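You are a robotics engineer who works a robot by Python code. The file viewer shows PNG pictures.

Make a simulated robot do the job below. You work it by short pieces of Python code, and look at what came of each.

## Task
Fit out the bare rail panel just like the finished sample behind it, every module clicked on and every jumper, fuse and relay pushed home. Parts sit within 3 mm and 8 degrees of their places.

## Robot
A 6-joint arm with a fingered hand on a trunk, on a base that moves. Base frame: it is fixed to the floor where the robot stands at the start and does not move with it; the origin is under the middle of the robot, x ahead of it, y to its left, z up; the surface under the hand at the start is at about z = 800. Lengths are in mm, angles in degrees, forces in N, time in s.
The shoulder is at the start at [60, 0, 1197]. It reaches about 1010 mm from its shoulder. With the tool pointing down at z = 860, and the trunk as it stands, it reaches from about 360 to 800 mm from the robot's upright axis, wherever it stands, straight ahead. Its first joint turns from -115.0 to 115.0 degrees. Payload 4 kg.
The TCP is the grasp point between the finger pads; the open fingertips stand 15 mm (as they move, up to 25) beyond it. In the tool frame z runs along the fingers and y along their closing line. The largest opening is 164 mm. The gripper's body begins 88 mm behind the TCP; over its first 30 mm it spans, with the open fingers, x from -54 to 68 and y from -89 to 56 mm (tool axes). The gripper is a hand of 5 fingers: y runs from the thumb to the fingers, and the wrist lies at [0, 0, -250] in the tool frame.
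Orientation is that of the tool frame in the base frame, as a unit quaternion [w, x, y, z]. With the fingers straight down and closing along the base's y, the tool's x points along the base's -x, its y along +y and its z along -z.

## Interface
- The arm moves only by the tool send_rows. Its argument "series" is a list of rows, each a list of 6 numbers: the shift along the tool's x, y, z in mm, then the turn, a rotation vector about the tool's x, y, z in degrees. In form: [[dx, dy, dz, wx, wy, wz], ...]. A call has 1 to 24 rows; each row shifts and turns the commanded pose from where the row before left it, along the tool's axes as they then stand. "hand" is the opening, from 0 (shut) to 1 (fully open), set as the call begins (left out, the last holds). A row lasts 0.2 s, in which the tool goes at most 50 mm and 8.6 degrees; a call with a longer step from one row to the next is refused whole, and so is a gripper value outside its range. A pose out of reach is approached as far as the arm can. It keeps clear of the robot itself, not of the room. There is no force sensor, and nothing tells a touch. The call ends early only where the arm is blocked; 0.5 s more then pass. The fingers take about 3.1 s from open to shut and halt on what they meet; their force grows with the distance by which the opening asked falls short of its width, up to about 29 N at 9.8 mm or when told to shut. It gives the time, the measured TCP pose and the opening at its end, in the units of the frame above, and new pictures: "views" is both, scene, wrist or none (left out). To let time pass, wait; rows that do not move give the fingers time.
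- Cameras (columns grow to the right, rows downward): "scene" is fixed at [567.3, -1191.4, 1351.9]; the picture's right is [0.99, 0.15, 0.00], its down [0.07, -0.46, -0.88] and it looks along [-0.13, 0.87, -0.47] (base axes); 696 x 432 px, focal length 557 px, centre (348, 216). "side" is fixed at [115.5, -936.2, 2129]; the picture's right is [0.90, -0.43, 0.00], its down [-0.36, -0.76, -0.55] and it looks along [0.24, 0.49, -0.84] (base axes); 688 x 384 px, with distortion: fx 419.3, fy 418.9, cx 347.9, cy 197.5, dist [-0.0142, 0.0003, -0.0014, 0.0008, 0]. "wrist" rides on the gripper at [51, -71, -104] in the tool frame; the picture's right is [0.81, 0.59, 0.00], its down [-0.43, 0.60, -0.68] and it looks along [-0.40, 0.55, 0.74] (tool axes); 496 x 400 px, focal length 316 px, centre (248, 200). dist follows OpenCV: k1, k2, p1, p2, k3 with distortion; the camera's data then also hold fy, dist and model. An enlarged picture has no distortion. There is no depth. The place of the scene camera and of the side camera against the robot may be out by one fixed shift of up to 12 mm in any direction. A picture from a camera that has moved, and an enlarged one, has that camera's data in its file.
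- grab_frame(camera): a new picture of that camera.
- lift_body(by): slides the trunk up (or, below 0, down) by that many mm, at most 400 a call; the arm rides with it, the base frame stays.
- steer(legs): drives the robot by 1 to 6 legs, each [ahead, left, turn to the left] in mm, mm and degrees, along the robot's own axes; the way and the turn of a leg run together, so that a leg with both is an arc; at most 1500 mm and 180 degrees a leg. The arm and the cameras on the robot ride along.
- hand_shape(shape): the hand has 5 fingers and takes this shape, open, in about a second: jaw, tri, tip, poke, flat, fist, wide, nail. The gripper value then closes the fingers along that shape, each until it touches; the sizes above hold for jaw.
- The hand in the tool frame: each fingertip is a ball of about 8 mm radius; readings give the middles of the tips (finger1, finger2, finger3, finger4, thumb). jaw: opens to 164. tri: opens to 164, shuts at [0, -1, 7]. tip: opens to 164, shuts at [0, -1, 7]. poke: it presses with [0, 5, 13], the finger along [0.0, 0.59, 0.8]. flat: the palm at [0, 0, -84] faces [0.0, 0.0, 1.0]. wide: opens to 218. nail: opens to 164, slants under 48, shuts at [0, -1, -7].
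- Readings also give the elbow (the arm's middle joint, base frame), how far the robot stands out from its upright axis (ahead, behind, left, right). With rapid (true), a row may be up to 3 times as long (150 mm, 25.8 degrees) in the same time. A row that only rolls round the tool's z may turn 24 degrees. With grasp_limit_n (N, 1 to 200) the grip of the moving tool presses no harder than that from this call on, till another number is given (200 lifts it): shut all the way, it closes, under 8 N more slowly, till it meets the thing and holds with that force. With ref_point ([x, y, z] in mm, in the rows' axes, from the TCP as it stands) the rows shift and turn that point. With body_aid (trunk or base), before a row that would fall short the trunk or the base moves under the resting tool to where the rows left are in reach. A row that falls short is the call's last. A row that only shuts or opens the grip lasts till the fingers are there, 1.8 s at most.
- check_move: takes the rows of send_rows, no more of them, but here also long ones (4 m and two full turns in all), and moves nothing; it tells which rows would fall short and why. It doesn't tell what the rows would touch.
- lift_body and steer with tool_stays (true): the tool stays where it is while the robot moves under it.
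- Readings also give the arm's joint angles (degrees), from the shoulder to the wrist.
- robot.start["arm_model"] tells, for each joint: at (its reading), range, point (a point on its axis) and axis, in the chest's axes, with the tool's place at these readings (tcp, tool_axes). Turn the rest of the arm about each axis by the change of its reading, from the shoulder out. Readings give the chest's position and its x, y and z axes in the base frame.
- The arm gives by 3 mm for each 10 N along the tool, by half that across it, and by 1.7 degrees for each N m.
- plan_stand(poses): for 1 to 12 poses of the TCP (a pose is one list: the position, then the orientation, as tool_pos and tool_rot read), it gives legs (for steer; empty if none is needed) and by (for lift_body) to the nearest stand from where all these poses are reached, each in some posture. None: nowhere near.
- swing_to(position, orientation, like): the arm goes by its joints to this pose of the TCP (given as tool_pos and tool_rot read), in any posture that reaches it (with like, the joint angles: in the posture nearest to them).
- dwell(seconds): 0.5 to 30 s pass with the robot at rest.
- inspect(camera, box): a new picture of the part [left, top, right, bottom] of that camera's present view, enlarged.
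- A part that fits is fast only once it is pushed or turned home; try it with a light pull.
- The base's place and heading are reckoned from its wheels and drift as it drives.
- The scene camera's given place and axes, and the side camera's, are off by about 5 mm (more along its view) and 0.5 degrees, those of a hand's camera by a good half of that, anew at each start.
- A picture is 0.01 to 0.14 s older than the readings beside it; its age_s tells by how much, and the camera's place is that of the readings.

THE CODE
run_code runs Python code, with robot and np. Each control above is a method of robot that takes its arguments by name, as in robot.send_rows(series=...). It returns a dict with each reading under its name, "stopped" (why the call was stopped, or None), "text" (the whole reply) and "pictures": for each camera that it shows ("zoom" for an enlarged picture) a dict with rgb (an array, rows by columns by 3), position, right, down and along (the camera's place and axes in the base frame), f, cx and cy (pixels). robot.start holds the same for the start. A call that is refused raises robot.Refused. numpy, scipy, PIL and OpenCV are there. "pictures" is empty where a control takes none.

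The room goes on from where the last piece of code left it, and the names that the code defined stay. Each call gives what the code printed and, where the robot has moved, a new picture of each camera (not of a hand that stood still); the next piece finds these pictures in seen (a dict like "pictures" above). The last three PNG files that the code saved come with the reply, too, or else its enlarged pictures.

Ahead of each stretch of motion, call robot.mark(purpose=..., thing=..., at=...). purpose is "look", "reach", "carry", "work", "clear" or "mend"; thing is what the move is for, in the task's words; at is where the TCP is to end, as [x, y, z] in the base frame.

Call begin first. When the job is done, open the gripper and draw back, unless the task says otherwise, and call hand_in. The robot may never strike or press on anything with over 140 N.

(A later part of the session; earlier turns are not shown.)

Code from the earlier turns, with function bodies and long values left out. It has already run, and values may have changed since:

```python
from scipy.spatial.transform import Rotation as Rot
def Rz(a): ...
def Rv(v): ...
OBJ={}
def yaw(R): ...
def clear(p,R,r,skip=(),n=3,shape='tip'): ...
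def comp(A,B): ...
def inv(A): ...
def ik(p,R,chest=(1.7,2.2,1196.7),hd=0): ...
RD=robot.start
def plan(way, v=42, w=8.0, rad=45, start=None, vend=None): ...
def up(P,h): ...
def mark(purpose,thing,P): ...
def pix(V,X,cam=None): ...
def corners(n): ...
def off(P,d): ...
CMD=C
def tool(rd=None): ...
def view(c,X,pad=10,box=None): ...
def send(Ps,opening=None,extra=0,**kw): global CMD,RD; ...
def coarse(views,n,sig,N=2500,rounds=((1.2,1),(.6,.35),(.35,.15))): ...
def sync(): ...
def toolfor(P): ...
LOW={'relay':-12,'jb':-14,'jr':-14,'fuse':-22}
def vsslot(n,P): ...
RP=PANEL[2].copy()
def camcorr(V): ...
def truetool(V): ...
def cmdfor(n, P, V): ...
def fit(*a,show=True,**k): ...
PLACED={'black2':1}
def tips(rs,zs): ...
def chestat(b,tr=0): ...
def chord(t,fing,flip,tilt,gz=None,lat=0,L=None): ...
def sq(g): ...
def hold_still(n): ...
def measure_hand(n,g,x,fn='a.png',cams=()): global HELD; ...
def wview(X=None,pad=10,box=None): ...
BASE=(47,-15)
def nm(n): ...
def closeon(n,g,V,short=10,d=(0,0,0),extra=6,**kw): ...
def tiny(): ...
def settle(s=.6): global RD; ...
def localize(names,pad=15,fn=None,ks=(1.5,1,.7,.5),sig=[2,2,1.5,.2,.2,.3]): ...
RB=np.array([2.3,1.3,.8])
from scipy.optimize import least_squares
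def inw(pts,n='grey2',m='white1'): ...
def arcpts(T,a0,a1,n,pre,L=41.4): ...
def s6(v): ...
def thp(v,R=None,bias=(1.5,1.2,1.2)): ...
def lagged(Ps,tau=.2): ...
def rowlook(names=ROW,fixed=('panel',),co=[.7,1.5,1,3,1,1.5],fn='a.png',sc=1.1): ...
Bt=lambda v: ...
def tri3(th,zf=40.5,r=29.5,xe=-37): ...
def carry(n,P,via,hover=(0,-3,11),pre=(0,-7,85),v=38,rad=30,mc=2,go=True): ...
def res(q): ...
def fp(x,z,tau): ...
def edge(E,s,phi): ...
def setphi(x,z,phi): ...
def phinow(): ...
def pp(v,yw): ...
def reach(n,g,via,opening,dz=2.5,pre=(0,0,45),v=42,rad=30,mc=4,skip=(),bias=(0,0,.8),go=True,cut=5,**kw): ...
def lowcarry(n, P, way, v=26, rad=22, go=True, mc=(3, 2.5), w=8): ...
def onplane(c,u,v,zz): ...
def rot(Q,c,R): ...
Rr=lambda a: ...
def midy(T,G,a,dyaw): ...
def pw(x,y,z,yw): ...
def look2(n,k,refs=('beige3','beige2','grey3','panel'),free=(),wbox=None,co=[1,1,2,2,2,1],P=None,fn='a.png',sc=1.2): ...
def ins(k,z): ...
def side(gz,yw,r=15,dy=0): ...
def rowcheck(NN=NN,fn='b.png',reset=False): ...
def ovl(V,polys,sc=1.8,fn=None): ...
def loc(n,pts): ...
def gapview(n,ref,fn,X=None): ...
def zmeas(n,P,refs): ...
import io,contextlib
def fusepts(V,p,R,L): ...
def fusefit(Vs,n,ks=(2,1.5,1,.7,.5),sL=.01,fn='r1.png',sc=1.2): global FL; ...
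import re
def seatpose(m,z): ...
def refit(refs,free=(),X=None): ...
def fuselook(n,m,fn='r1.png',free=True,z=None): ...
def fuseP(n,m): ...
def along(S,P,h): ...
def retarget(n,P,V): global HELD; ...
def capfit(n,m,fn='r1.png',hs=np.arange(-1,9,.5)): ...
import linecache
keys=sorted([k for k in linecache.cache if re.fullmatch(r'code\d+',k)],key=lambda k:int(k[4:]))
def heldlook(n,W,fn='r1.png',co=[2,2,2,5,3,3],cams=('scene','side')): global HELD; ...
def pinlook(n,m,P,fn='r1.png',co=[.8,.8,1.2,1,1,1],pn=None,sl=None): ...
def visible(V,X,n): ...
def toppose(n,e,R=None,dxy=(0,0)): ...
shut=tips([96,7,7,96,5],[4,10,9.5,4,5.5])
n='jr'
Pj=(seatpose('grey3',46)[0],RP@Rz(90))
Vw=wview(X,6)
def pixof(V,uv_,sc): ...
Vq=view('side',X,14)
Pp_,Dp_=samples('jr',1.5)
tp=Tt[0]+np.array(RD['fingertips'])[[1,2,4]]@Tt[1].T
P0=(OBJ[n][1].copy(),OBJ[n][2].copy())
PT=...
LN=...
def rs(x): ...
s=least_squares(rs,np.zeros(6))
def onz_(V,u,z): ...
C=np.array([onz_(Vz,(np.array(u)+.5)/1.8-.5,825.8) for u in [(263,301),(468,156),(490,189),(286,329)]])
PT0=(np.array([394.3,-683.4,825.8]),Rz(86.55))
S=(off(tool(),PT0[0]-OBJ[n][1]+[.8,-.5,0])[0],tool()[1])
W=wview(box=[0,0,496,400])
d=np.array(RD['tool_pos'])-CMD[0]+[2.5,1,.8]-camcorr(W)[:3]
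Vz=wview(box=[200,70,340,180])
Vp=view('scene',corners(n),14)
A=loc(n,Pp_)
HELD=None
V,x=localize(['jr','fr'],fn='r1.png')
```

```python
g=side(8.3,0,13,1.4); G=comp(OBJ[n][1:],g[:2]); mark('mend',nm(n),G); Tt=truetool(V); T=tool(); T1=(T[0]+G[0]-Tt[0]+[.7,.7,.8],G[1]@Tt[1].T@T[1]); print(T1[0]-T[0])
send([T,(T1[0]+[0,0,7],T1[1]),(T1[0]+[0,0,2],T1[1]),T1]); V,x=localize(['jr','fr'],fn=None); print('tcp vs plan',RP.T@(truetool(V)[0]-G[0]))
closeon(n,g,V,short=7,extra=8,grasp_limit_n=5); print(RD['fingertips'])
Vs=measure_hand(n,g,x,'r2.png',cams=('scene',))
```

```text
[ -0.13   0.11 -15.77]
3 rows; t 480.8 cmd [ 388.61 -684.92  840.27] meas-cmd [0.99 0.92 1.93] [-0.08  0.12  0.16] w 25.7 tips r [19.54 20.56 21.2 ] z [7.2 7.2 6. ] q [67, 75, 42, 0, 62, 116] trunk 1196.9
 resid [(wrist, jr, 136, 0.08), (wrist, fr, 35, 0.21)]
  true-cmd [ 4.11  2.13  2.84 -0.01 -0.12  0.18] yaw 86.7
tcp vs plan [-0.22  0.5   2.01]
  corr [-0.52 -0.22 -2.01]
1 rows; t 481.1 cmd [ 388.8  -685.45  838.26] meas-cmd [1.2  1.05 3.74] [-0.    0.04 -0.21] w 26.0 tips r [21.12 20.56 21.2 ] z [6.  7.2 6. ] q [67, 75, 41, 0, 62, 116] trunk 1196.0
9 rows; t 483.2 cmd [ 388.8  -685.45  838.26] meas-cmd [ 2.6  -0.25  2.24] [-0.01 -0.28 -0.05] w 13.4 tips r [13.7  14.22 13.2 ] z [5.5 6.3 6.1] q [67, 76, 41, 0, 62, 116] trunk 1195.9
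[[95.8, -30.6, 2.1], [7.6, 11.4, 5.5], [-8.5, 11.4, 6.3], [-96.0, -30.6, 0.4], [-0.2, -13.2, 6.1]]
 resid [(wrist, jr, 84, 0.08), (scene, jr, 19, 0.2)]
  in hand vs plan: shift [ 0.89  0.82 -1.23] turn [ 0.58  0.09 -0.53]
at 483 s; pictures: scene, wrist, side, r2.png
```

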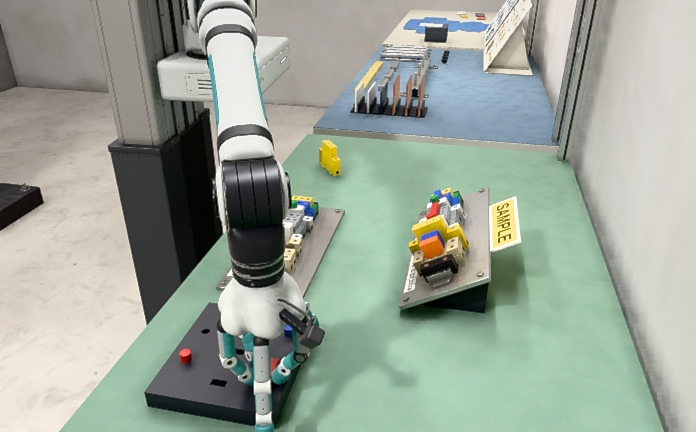

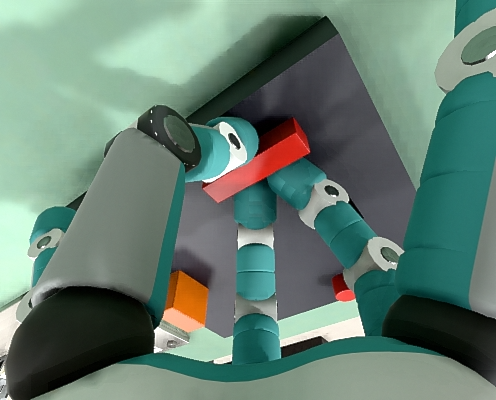

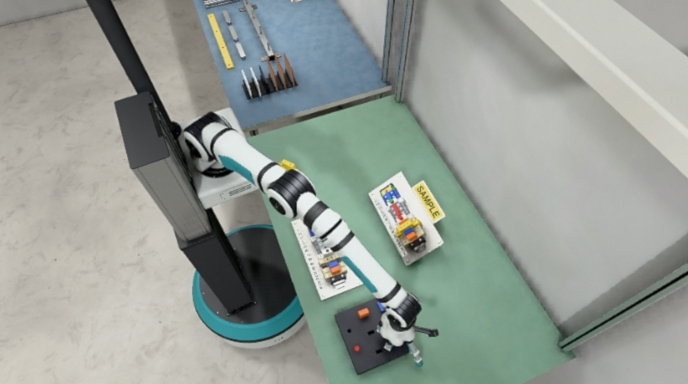

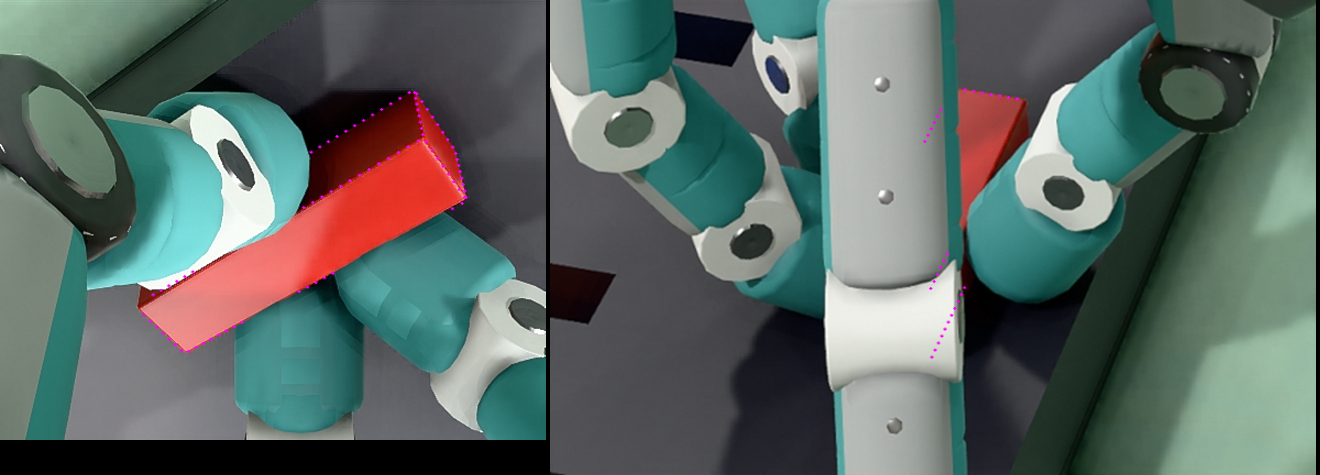

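```python
T=tool(); mark('carry',nm(n),off(toolfor(Pj),-RB)); H0=HELD[1]
def wheld(n,fn,co=[1,1,2,3,1,1]):
    W=wview(box=[0,0,496,400]); d=np.array(RD['tool_pos'])-CMD[0]+[2.5,1,.8]-camcorr(W)[:3]; W['cam']=(W['cam'][0]+d,W['cam'][1]); OBJ[n][1:]=comp(truetool(W),HELD[1])
    Vs=heldlook(n,W,fn,co=co,cams=('scene',)); print('   in hand',HELD[1][0],RD['fingertips']); return W,Vs
send([T]+[up(T,h) for h in (3,6,10,14)]); W,Vs=wheld(n,'r1.png'); print(H0[0])
```

```text
4 rows; t 484.3 cmd [ 388.8  -685.45  852.26] meas-cmd [ 0.7   2.45 -0.46] [-0.    0.04 -0.21] w 12.8 tips r [13.7  14.22 13.2 ] z [5.5 6.3 6.1] q [67, 74, 43, 0, 62, 116] trunk 1196.9
 resid [(wrist, jr, 87, 0.07), (scene, jr, 19, 0.08)]
   [ 392.3  -681.01  835.28] [ 0.53 -0.27 89.36]
   in hand [-1.01 -0.28 17.32] [[93.8, -30.4, 2.4], [7.6, 11.4, 5.5], [-8.5, 11.4, 6.3], [-94.3, -30.3, 1.4], [-0.2, -13.2, 6.1]]
[-0.87 -0.48 16.53]
at 484 s; pictures: scene, wrist, side, r1.png
```

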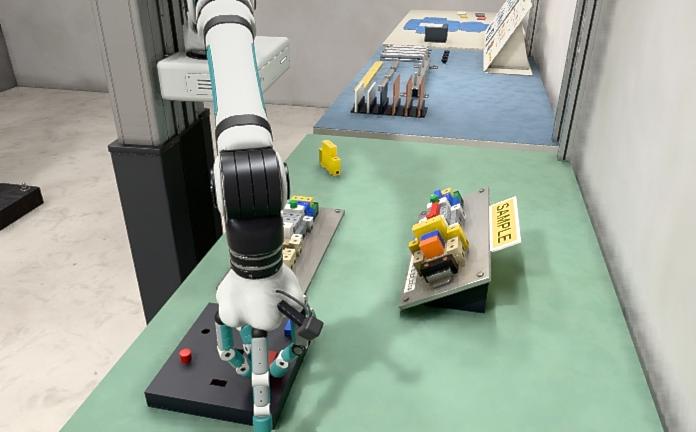

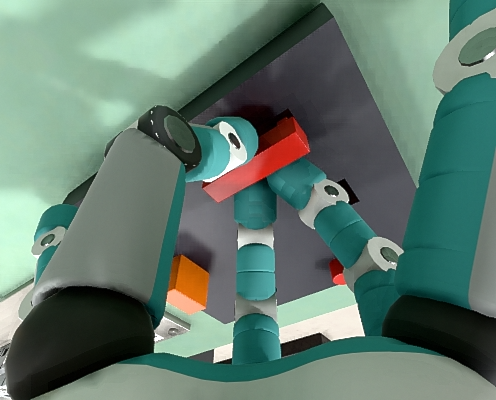

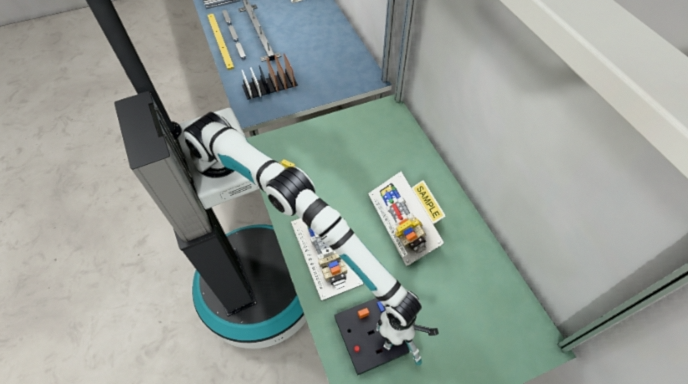

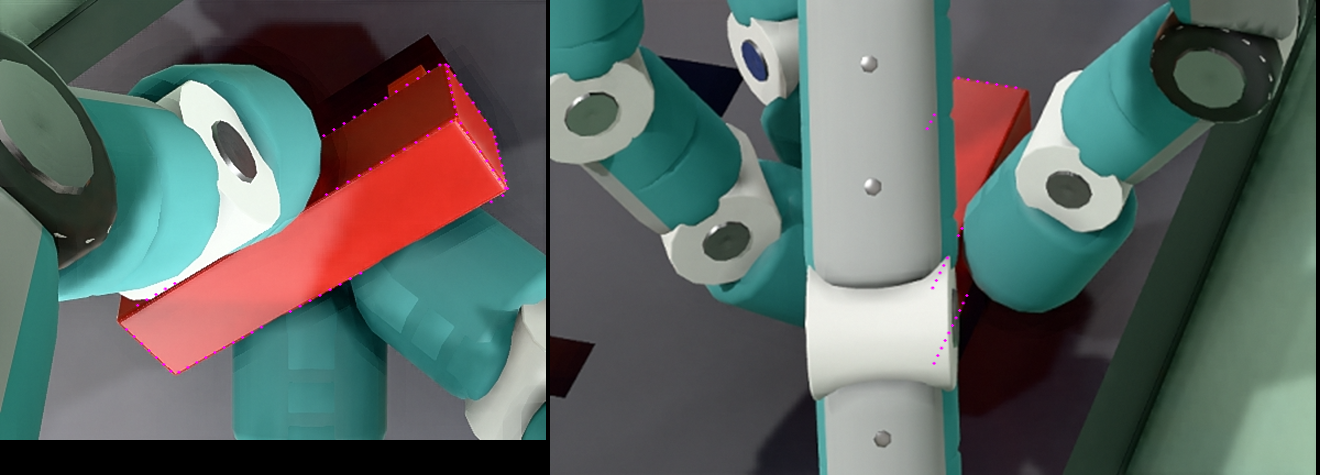

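```python
LOW['jr']=LOW['jb']=-11
hs=[seatpose(m,46)[0] for m in ('grey2','grey3','grey1')]; Pj=(np.mean(hs,0),RP@Rz(90)); print((np.array(hs)-Pj[0])@RP, Pj[0]-ins(7,46)[0])
T=tool(); send([T,up(T,6),up(T,16)]); sync(); OBJ[n][1]+=RB
P=Pj; lowcarry(n,P,[(392,-680,885,86.5),(372,-560,903,86.5),('r',6,-22,50),('r',0,-1,42),('r',0,-1,24)],v=32,rad=22,mc=(3,2))
REF=('grey2','grey3','grey1','white1','white2','blue1','fg','beige3','panel')
Vs=look2(n,7,refs=REF,co=[2,2,2,2,1,1],fn='r2.png'); vsslot(n,P); print(RD['fingertips'],comp(inv(truetool(Vs[0])),OBJ[n][1:])[0])
```

```text
[[  0.29  17.89   0.19]
 [  0.14  -0.08  -0.04]
 [ -0.44 -17.81  -0.14]] [-0.2 -0.3  0. ]
2 rows; t 485.2 cmd [ 388.8  -685.45  868.26] meas-cmd [1.7  1.45 0.74] [-0.    0.04 -0.21] w 12.8 tips r [13.7  14.22 13.2 ] z [5.5 6.3 6.1] q [67, 72, 43, 0, 63, 116] trunk 1196.9
16 hand [(17.9, 'fg', 'f3t', 33), (23.1, 'o2', 'f1', 33), (23.7, 'white2', 'f2t', 33), (23.9, 'rb', 'f1', 33)] part [(6.4, 'fg', 34), (13.5, 'grey3', 34), (14.3, 'grey1', 34), (15.2, 'grey2', 34)] q5 [64, 52, 39, 29, 22] q6 [116, 117, 120, 126, 128] ikerr 0.0
15 rows; t 489.2 cmd [ 324.44 -313.11  895.92] meas-cmd [ 2.96  0.71 -0.32] [-0.03  0.24  0.28] w 11.8 tips r [13.9  14.56 13.2 ] z [6.5 6.2 6.1] q [54, 23, 133, 0, 22, 128] trunk 1195.7
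  true-cmd [4.38 1.44 1.07 0.02 0.04 0.26]
   jr vs place [-0.88 -2.76 24.46] [-0.7  -0.2   0.14]
[[93.8, -30.4, 2.4], [8.1, 11.3, 6.5], [-9.3, 11.2, 6.2], [-94.3, -30.3, 1.4], [-0.2, -13.2, 6.1]] [-0.84 -0.98 17.13]
at 490 s; pictures: scene, wrist, side, r2.png
```

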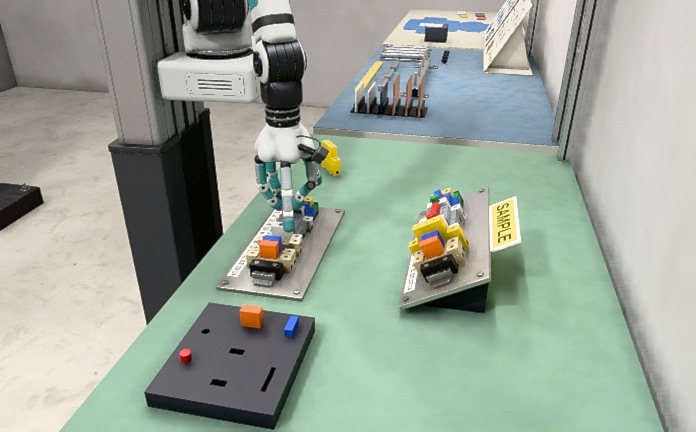

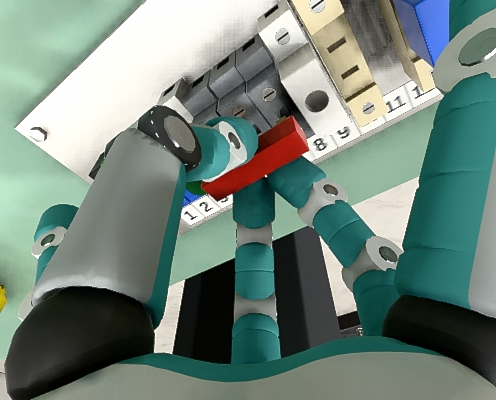

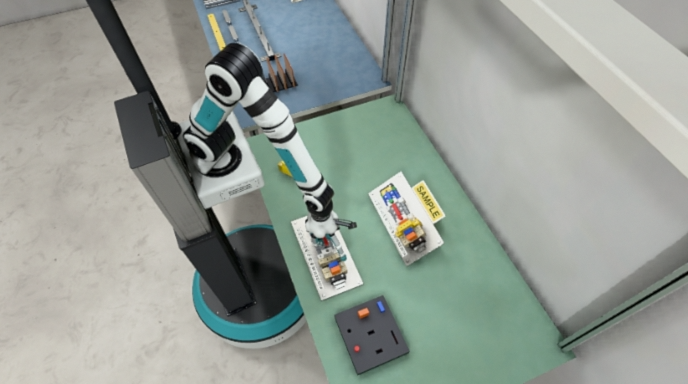

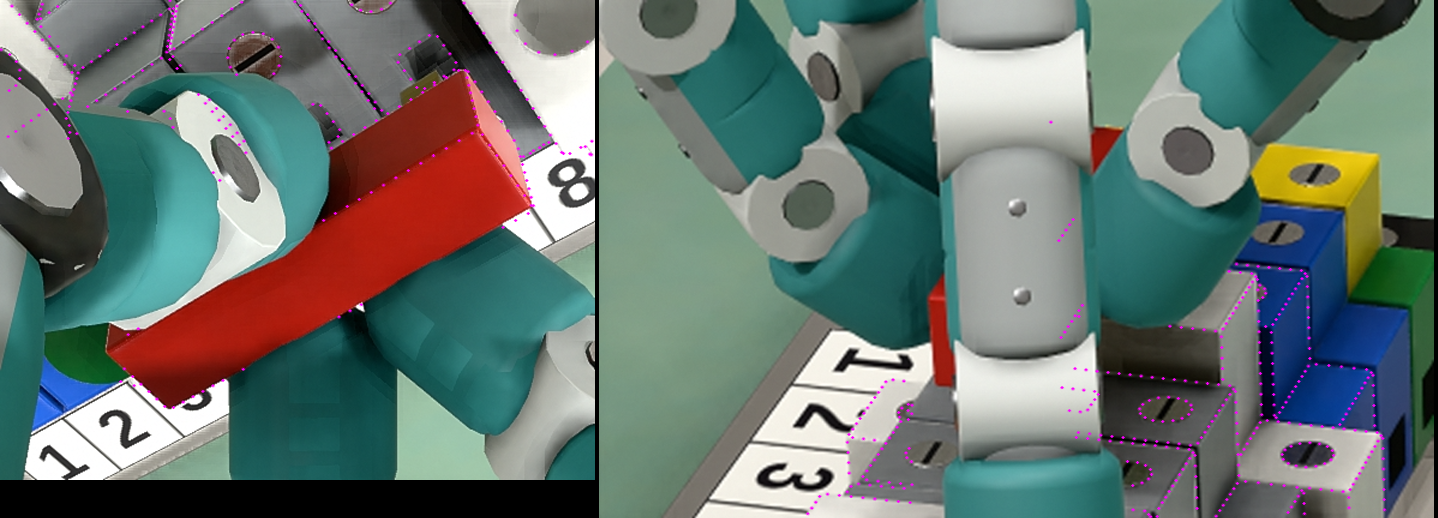

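```python
V_=Vs[1]
def rs(x): return (pix(V_,loc(n,[(-18+x[0],-x[0],-x[1]),(-18-x[0],-x[0],-x[1])]))-((np.array([(401,92),(437,71)])+.5)/1.2-.5)).ravel()
s=least_squares(rs,[2,10]); print(s.x,s.fun)
JA,JL=s.x
mark('work',nm(n),toolfor(P))
h=round(JL+2.5,1); S=cmdfor(n,P,Vs[0]); HELD=(n,comp(inv(S),P)); T=tool(); send([T,(S[0]+[0,0,23],S[1]),up(S,17),up(S,h)]); OBJ[n][1:]=up(P,h)
def jlook(n,ms,P,fn,co=[.8,.8,1.2,1,1,1]):
    b=io.StringIO()
    with contextlib.redirect_stdout(b): Vs=look2(n,0,refs=REF,co=co,fn=None)
    p,e=vsslot(n,P); print('   true-cmd',camcorr(Vs[0])[:3],'in hand',comp(inv(truetool(Vs[0])),OBJ[n][1:])[0]); k=(len(ms)-1)/2
    A=loc(n,[((i-k)*18+a*JA,b*JA,-JL) for i in range(len(ms)) for a in(-1,1) for b in(-1,1)]); B=np.vstack([loc(m,[(a*3,b*3,46) for a in(-1,1) for b in(-1,1)]) for m in ms])
    print('   prongs vs holes',[tuple(((A[4*i:4*i+4].mean(0)-B[4*(len(ms)-1-i):][:4].mean(0))@RP).round(1)) for i in range(len(ms))])
    if fn: Vz=wview(np.vstack([A[:8],B[-8:]]),6); Vz['cam']=Vs[0]['cam']; ovl(Vz,[(A,(255,0,255)),(B,(0,255,255))],1.7,fn)
    return Vs,p,e
GS=('grey2','grey3','grey1'); Vs,p,e=jlook(n,GS,P,'r1.png')
```

```text
[2.44 9.38] [ 0.19  0.36 -0.29 -0.34]
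3 rows; t 490.6 cmd [ 321.97 -312.02  883.37] meas-cmd [ 2.43  1.32 -0.47] [ 0.14 -0.14  0.17] w 11.6 tips r [13.9  14.32 13.2 ] z [6.5 5.7 6.1] q [54, 25, 133, -1, 20, 129] trunk 1195.7
   jr vs place [ 0.39 -0.37 12.07] [ 0.02 -0.25  0.33]
   true-cmd [4.59 1.71 1.22] in hand [-0.9  -1.11 17.11]
   prongs vs holes [(np.float64(0.9), np.float64(0.2), np.float64(2.8)), (np.float64(0.2), np.float64(0.5), np.float64(2.7)), (np.float64(-0.0), np.float64(0.5), np.float64(2.6))]
at 491 s; pictures: scene, wrist, side, r1.png
```

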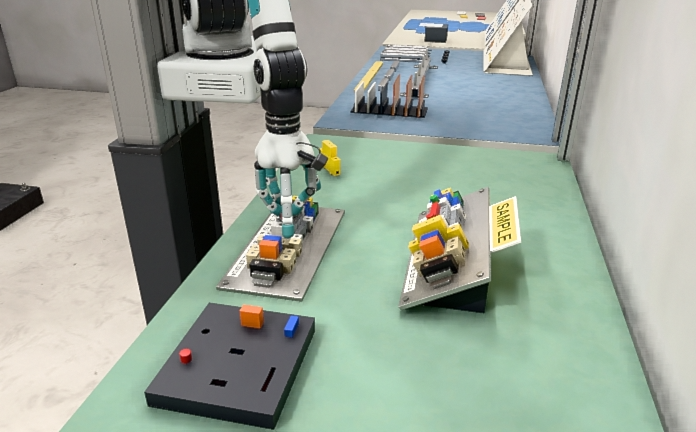

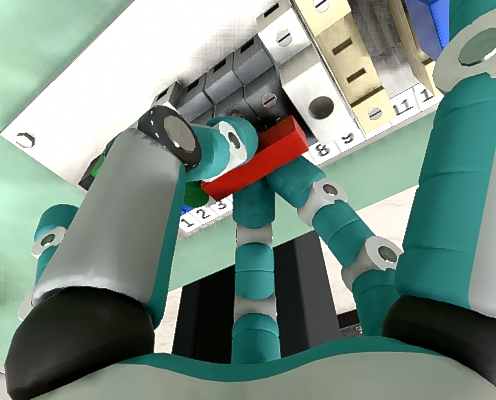

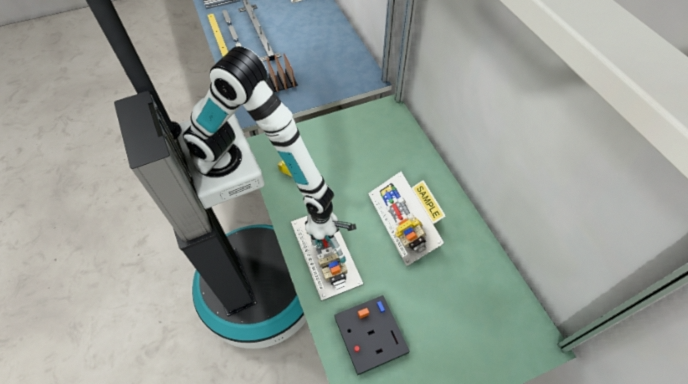

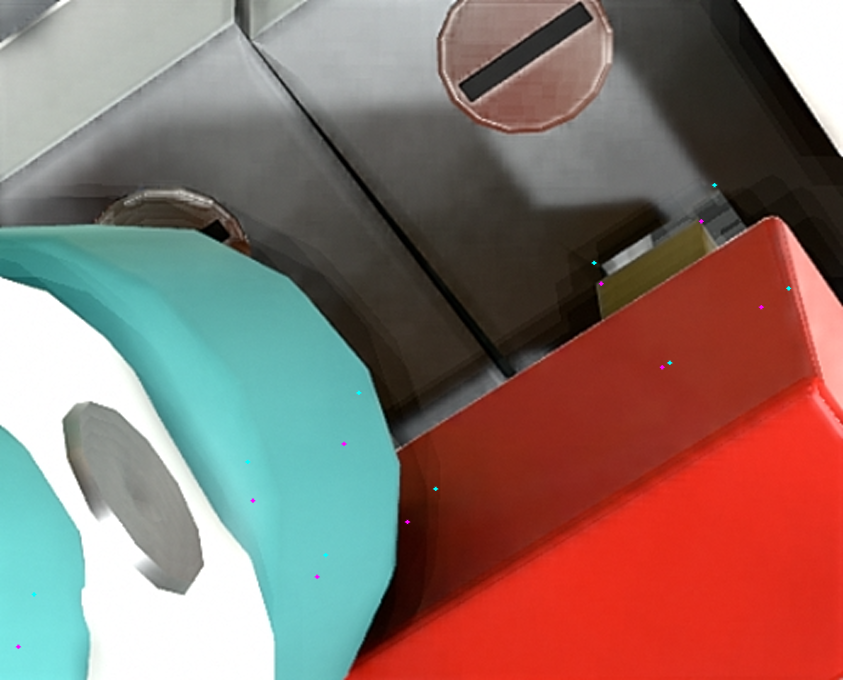

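```python
c=S[0].copy(); S=off((S[0],Rz(-1.1)@S[1]),RP@[-.35,-.35,0]); send([tool()]+[up(S,z) for z in (11.3,9.8,8.2,6.5)]); OBJ[n][1:]=up(P,6.7)
Vs,p,e=jlook(n,GS,P,'r2.png',co=[.8,.8,2,2,1.5,1])
```

```text
4 rows; t 491.7 cmd [ 321.6  -312.34  877.97] meas-cmd [ 2.3   0.24 -0.87] [ 0.3   0.01 -0.03] w 11.5 tips r [13.9  13.91 13.2 ] z [6.5 5.6 6.1] q [54, 26, 133, -1, 19, 130] trunk 1195.7
   jr vs place [-0.62  0.56  5.79] [-0.58 -2.4  -0.66]
   true-cmd [3.86 0.72 0.19] in hand [-1.28 -1.2  16.96]
   prongs vs holes [(np.float64(-0.2), np.float64(-0.4), np.float64(-4.2)), (np.float64(-0.6), np.float64(-0.1), np.float64(-3.5)), (np.float64(-0.5), np.float64(-0.1), np.float64(-3.0))]
at 492 s; pictures: scene, wrist, side, r2.png
```

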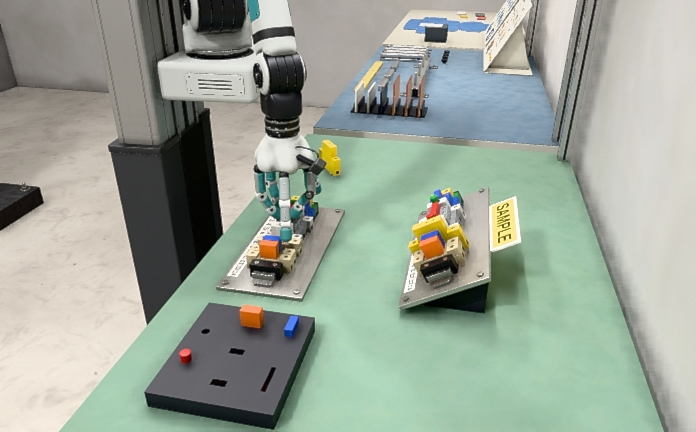

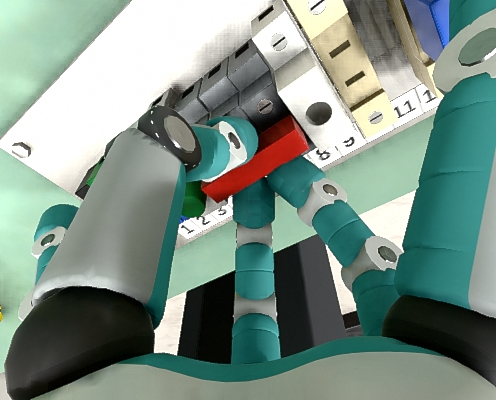

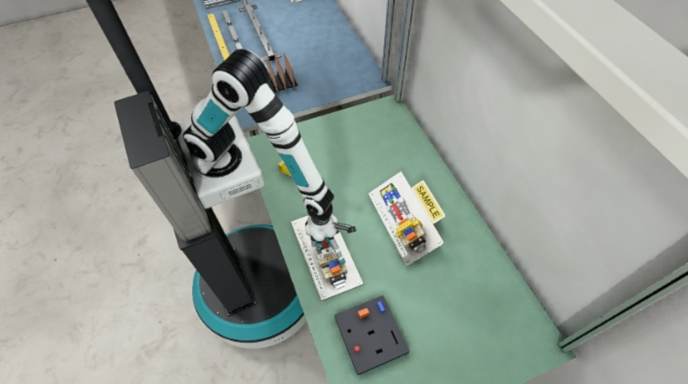

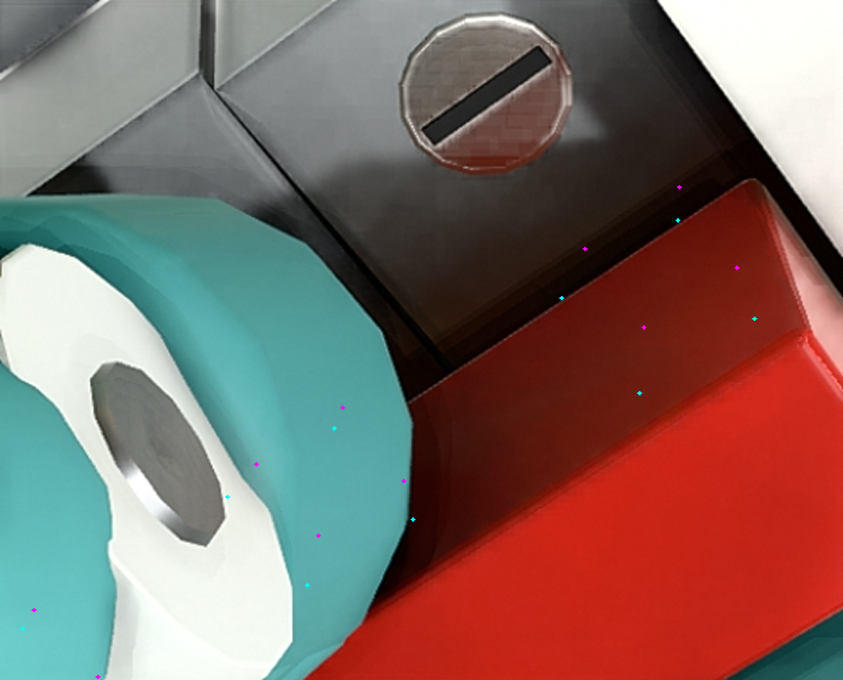

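```python
S=off(S,RP@[.3,.3,0]); send([tool(),up(S,5),up(S,3.2)]); send(hold_still(2),opening=22,grasp_limit_n=20); HELD=None; PLACED[n]=7; OBJ[n][1:]=up(P,1)
Vs=look2(n,7,refs=REF,co=[1,1,2.5,2,3,1],fn='r1.png'); vsslot(n,P); e=truetool(Vs[0])[0]-tool()[0]
F1=toppose(n,e); print(clear(*off(F1,e),shut,[n],4))
```

```text
2 rows; t 492.7 cmd [ 321.92 -312.06  874.67] meas-cmd [ 2.28  0.96 -2.27] [ 0.14  0.01 -0.03] w 11.2 tips r [13.9  13.91 13.2 ] z [6.5 5.6 6.1] q [54, 27, 133, -1, 19, 130] trunk 1195.7
2 rows; t 494.4 cmd [ 321.92 -312.06  874.67] meas-cmd [ 2.18  0.76 -2.27] [ 0.14  0.01 -0.03] w 21.6 tips r [18.46 18.34 19.3 ] z [7.2 6.7 6.4] q [54, 27, 133, -1, 19, 130] trunk 1195.7
  true-cmd [ 3.45  0.88  0.06  0.23 -0.02  0.12]
   jr vs place [-0.29  0.42  0.12] [-1.12  0.55 -0.54]
[(10.9, 'rb', 'f1'), (11.7, 'grey3', 'f2t'), (11.9, 'o2', 'f1'), (12.2, 'fg', 'f3t')]
at 494 s; pictures: scene, wrist, side, r1.png
```

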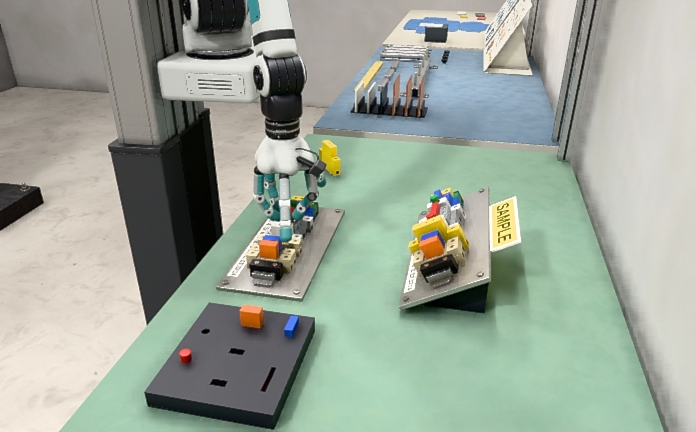

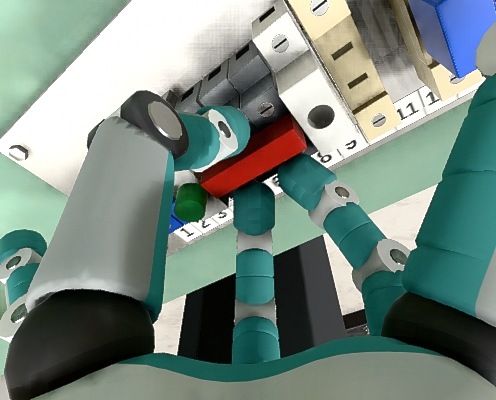

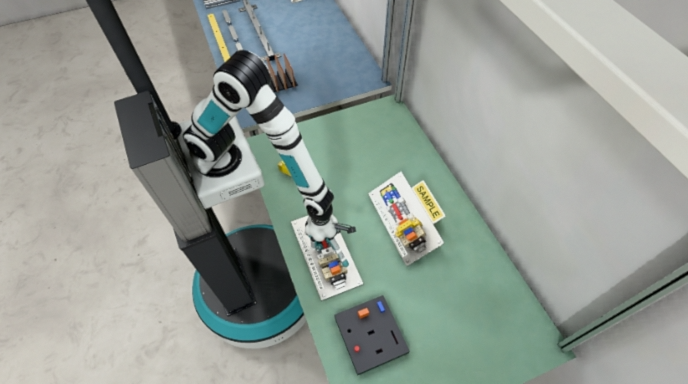

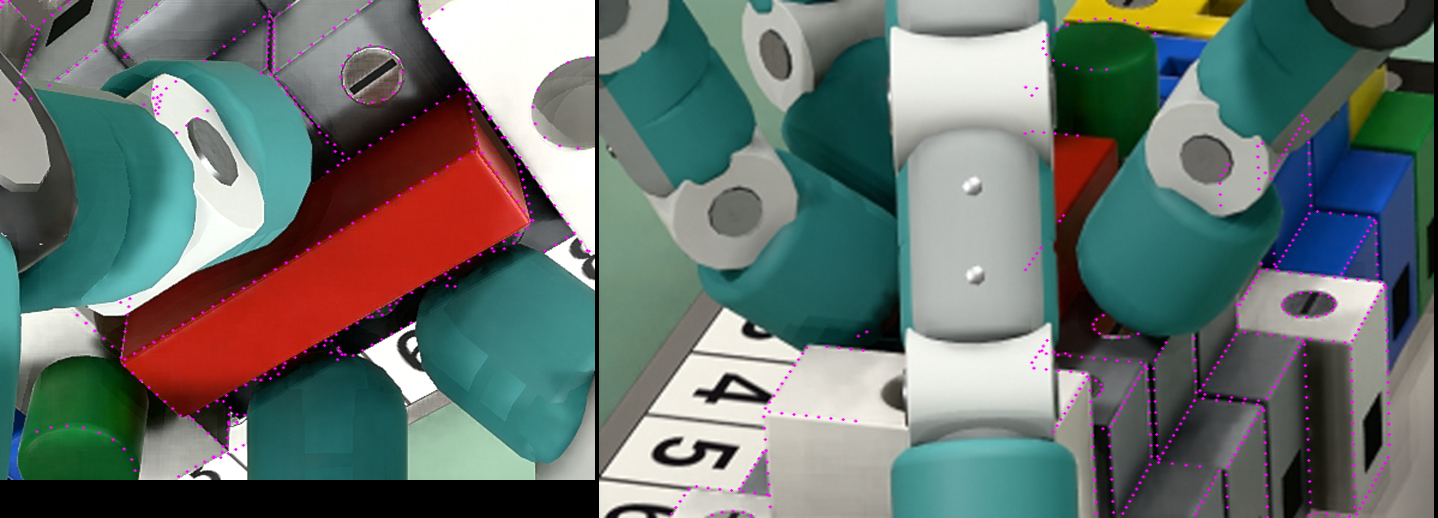

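```python
def toppress(n,e,dxy=(0,0),over=7,R=None):
    F=toppose(n,e,R,dxy); mark('work',nm(n),F); T=tool(); send([T,(T[0]*[1,1,0]+[0,0,(T[0][2]+F[0][2]+5)/2+2],T[1]),up(F,5)]); send(hold_still(1),opening=3,grasp_limit_n=20)
    send([tool()]+[up(F,h) for h in (2,-1,-4,-over)]); return F
F1=toppress(n,e)
for m in ('o1','jb','fr'):
    p0=OBJ[m][1].copy(); Vt=[view(c,corners(m),10) for c in('scene','side')]; coarse(Vt,m,[2,2,0,0,0,4 if m!='fr' else 0]); fit(Vt,{m:[2,2,.01,.01,.01,4 if m!='fr' else .01]},ks=(1,.7,.5),show='r'); print(m,OBJ[m][1],OBJ[m][1]-p0,yaw(OBJ[m][2]))
n2='o1'
for fing,flip in ((3,0),(3,1),(2,0),(2,1)):
  for tl in (0,4,7):
    g2=chord('relay',fing,flip,tl,22.5,0); G2=comp(OBJ[n2][1:],g2[:2]); Pp=comp((seatpose('beige3',30)[0],RP),g2[:2])
    print(fing,flip,tl,'pick',clear(*G2,g2[2]+6,[n2],1),ik(*G2,chestat(BASE))[0][5],'place',clear(*off(Pp,[0,0,3]),sq(g2),[n2],3),'open',clear(*off(Pp,[0,0,3]),g2[2]+4,[n2],1),ik(*Pp,chestat(BASE))[0][[3,4,5]])
```

```text
2 rows; t 495.3 cmd [ 323.12 -310.91  890.46] meas-cmd [1.18 0.51 0.14] [ 0.14  0.01 -0.03] w 21.6 tips r [18.46 18.34 19.3 ] z [7.2 6.7 6.4] q [54, 24, 133, -1, 21, 130] trunk 1195.7
1 rows; t 496.6 cmd [ 323.12 -310.91  890.46] meas-cmd [1.28 0.41 0.14] [ 0.14  0.01 -0.03] w 0.0 tips r [7.96 9.24 6.21] z [10.1  9.9  7.2] q [54, 24, 133, -1, 21, 130] trunk 1195.7
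4 rows; t 497.9 cmd [ 323.12 -310.91  878.46] meas-cmd [ 1.08 -0.19  8.24] [-0.35  0.03 -0.02] w 0.0 tips r [5.75 8.44 4.2 ] z [10.   7.3  5.5] q [54, 25, 133, -1, 20, 131] trunk 1197.5
 resid [(scene, o1, 140, 0.27), (side, o1, 145, 0.18)]
o1 [ 340.7  -580.04  825.75] [-0.01 -0.    0.  ] -3.664394539751126
 resid [(scene, jb, 111, 0.2), (side, jb, 112, 0.29)]
jb [ 400.4  -583.53  825.92] [0.08 0.01 0.  ] 86.61124064407082
 resid [(scene, fr, 35, 0.17), (side, fr, 35, 0.1)]
fr [ 275.45 -666.11  825.93] [ 0.   -0.04 -0.  ] -3.4574323791971566
3 0 0 pick [(13.8, 'tray', 'f2t')] 98.0 place [(-13.1, 'fg', 'f4'), (-4.9, 'white1', 'f4'), (-3.1, 'jr', 'f4')] open [(-7.5, 'rb', 'f2t')] [ -0.  24. 107.]
3 0 4 pick [(11.4, 'tray', 'f2t')] 96.0 place [(-11.9, 'fg', 'f4'), (-1.4, 'jr', 'f4'), (-1.2, 'rb', 'f2t')] open [(-7.5, 'rb', 'f2t')] [  4.  28. 101.]
3 0 7 pick [(9.7, 'tray', 'f2t')] 94.0 place [(-7.4, 'fg', 'f4'), (-2.1, 'rb', 'f2t'), (1.8, 'jr', 'f4')] open [(-7.5, 'rb', 'f2t')] [ 7. 32. 98.]
3 1 0 pick [(13.8, 'tray', 'tht')] -82.0 place [(-3.9, 'white2', 'f2t'), (0.8, 'jr', 'f2t'), (7.9, 'grey1', 'f2t')] open [(-5.3, 'white2', 'f2t')] [ -0.  22. -72.]
3 1 4 pick [(11.4, 'tray', 'f2t')] -78.0 place [(-5.1, 'white2', 'f2t'), (-0.1, 'jr', 'f2t'), (6.7, 'grey1', 'f2t')] open [(-6.3, 'white2', 'f2t')] [ -8.  18. -63.]
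3 1 7 pick [(9.7, 'tray', 'f2t')] -75.0 place [(-6.1, 'white2', 'f2t'), (-0.7, 'jr', 'f2t'), (5.9, 'grey1', 'f2t')] open [(-6.4, 'white2', 'f2t')] [-18.  15. -53.]
2 0 0 pick [(13.8, 'tray', 'f3t')] -46.0 place [(-13.1, 'fg', 'f1'), (-4.9, 'white1', 'f1'), (-3.1, 'jr', 'f1')] open [(-7.6, 'rb', 'f3t')] [ -0.  24. -37.]
2 0 4 pick [(11.0, 'fr', 'f4')] -48.0 place [(-11.9, 'fg', 'f1'), (-1.4, 'jr', 'f1'), (-1.1, 'rb', 'f3t')] open [(-7.6, 'rb', 'f3t')] [  4.  28. -43.]
2 0 7 pick [(6.0, 'fr', 'f4')] -50.0 place [(-7.4, 'fg', 'f1'), (-1.9, 'rb', 'f3t'), (1.5, 'white2', 'tht')] open [(-7.6, 'rb', 'f3t')] [  7.  32. -46.]
2 1 0 pick [(13.8, 'tray', 'f2t')] 134.0 place [(-3.8, 'white2', 'f3t'), (0.4, 'jr', 'f3t'), (7.7, 'grey1', 'f3t')] open [(-5.0, 'white2', 'f3t')] [ -0.  22. 144.]
2 1 4 pick [(11.4, 'tray', 'f3t')] 138.0 place [(-5.1, 'white2', 'f3t'), (-0.6, 'jr', 'f3t'), (6.6, 'grey1', 'f3t')] open [(-6.0, 'white2', 'f3t')] [ -8.  18. 153.]
2 1 7 pick [(9.7, 'tray', 'f3t')] 141.0 place [(-6.0, 'white2', 'f3t'), (-1.4, 'jr', 'f3t'), (5.8, 'grey1', 'f3t')] open [(-6.2, 'white2', 'f3t')] [-18.  15. 163.]
at 498 s; pictures: scene, wrist, side, 1591_zoom.png, 1592_zoom.png, 1593_zoom.png
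```

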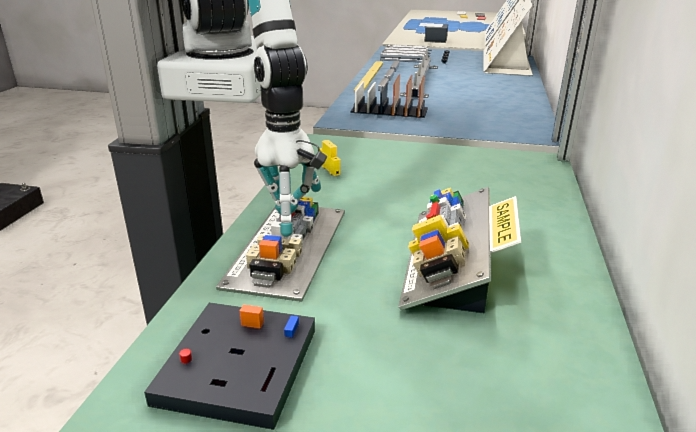

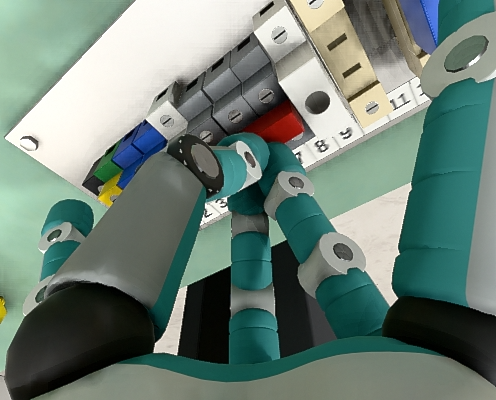

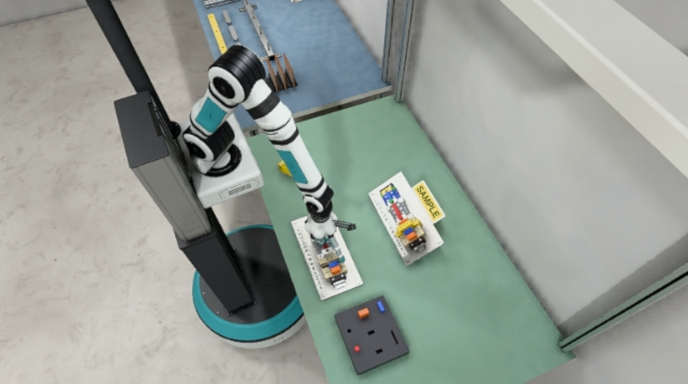

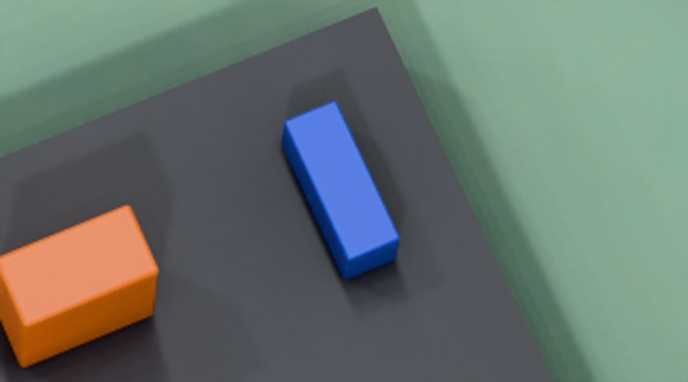

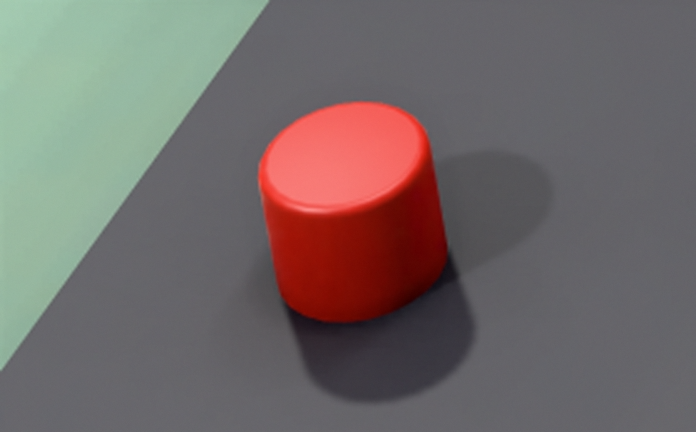

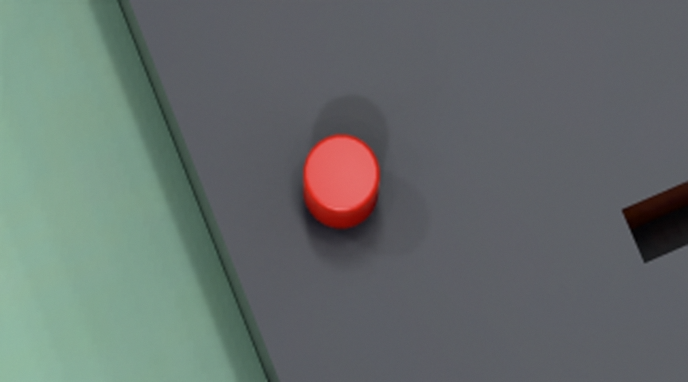

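```python
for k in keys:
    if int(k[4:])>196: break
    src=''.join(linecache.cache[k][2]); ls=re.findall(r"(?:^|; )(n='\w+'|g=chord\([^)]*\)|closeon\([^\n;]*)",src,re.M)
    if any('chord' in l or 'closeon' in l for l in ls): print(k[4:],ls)
n2='o1'
for fing,flip in ((3,1),(2,1)):
  for tl in (-5,-8,-11):
    g2=chord('relay',fing,flip,tl,23.5,1.0); G2=comp(OBJ[n2][1:],g2[:2]); Pp=comp((seatpose('beige3',30)[0],RP),g2[:2])
    print(fing,flip,tl,'pick',clear(*G2,g2[2]+6,[n2],2),ik(*G2,chestat(BASE))[0][5],'place',clear(*off(Pp,[0,0,4.5]),sq(g2),[n2],3),'open',clear(*off(Pp,[0,0,4.5]),g2[2]+3,[n2],2),ik(*Pp,chestat(BASE))[0][[3,4,5]])
tiny()
```

```text
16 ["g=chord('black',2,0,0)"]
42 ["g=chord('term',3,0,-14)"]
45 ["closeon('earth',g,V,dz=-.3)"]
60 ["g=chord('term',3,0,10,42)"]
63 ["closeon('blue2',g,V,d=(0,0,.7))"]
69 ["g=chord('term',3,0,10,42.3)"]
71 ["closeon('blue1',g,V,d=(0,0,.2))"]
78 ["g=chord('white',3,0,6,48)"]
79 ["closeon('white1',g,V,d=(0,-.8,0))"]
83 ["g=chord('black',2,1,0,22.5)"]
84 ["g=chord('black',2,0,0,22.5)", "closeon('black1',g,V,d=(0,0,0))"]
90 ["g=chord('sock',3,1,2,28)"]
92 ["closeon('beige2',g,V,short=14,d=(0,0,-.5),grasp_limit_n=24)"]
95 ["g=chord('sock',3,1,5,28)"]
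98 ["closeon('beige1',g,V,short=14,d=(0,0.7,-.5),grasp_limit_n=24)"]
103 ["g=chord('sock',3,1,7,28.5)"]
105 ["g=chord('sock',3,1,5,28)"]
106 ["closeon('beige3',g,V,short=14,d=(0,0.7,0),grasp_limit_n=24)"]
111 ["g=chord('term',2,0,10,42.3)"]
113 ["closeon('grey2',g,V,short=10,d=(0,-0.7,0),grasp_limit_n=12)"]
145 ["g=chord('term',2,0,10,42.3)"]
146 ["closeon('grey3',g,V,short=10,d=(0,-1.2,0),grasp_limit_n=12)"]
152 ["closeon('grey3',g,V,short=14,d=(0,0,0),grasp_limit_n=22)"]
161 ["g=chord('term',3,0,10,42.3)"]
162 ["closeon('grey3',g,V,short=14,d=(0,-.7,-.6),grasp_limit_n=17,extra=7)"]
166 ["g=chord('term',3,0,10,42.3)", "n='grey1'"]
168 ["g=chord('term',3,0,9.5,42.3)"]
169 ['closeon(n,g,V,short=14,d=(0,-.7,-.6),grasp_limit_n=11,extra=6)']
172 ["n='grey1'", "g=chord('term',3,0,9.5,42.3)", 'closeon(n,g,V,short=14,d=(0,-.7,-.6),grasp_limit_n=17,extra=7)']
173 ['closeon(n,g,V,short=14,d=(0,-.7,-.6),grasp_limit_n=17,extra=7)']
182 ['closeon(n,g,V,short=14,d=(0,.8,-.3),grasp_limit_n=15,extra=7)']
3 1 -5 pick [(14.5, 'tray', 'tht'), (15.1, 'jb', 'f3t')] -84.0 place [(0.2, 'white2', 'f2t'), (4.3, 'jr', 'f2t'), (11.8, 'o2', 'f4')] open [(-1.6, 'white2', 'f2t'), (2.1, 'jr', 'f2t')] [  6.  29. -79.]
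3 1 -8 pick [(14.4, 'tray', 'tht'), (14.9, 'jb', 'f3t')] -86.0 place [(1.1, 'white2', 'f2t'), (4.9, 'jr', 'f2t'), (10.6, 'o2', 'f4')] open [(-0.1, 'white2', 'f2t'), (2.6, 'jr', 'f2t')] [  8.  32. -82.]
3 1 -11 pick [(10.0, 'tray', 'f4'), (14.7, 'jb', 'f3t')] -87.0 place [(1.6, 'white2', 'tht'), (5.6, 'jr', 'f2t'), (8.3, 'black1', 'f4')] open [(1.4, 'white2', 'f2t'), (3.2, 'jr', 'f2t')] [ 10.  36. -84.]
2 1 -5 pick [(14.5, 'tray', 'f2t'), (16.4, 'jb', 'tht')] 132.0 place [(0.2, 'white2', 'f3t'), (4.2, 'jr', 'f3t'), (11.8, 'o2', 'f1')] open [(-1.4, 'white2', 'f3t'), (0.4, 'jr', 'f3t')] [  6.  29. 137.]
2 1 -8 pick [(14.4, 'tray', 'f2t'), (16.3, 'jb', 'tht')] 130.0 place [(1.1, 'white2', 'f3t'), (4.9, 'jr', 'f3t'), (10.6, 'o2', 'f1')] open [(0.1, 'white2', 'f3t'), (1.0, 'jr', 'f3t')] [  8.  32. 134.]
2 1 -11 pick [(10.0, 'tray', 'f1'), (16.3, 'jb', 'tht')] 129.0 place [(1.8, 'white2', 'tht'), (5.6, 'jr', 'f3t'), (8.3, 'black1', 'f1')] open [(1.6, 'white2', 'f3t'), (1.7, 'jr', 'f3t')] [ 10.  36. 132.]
at 498 s; pictures: z.png
```

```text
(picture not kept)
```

```python
mark('clear',nm('jr'),up(F1,30)); send([tool(),up(F1,0),up(F1,14)])
n='jb'; g=side(9.6,0,13,1.4); g=(g[0]+[3,0,0],)+g[1:]
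BS=('blue2','blue1'); hs=[seatpose(m,46)[0] for m in BS]; Pj=(np.mean(hs,0),RP@Rz(90)); print((np.array(hs)-Pj[0])@RP, (Pj[0]-ins(3.5,46)[0])@RP)
Gp=comp(Pj,g[:2]); print('place',clear(*off(Gp,[0,0,3]),tips([94,14,14,94,13],[3,6,6,3,6]),[n],4),clear(*off(Gp,[0,0,3]),18.5,[n],2),ik(*Gp,chestat(BASE)))
G=reach(n,g,[(0,0,25),(375,-470,925,0)],27,dz=3,pre=(0,0,42),bias=(3.5,1.5,0),cut=4,mc=3); settle(.6)
V,x=localize(['jb','o1'],fn='r1.png')
```

```text
2 rows; t 498.8 cmd [ 323.12 -310.91  899.46] meas-cmd [ 1.18  1.31 -0.86] [ 0.3   0.01 -0.03] w 0.0 tips r [6.25 7.54 4.2 ] z [10.5  7.8  5.5] q [54, 23, 134, -1, 22, 131] trunk 1196.2
[[ 0.04  9.26  0.07]
 [-0.04 -9.26 -0.07]] [-0.26 -0.43 -0.58]
place [(3.8, 'white2', 'f1'), (4.0, 'white1', 'f2t'), (4.6, 'fg', 'f2t'), (5.0, 'blue2', 'f3t')] [(1.3, 'white1', 'f2t'), (4.0, 'blue2', 'f3t')] (array([ 46.,  24., 141.,  -0.,  15., 138.]), 0.0)
11 hand [(4.8, 'tray', 'tht', 22), (7.0, 'o1', 'f2t', 18), (30.8, 'table', 'tht', 22)] target [(4.2, 'jb', 'f2t', 22)] q4 [-2, -1, 0, 0, 0] q5 [23, 32, 42, 47, 46] q6 [132, 128, 123, 120, 120] ikerr 0.0
10 rows; t 501.6 cmd [ 395.68 -581.96  845.52] meas-cmd [-0.88  0.36 -4.02] [ 0.16 -0.   -0.26] w 27.6 tips r [22.69 21.34 21.71] z [7.3 6.  7.3] q [63, 58, 76, 0, 45, 120] trunk 1197.0
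 resid [(wrist, jb, 103, 0.11), (wrist, o1, 90, 0.15)]
  true-cmd [ 2.99  1.63 -2.32  0.18 -0.05 -0.12] yaw 86.6
at 502 s; pictures: scene, wrist, side, r1.png
```

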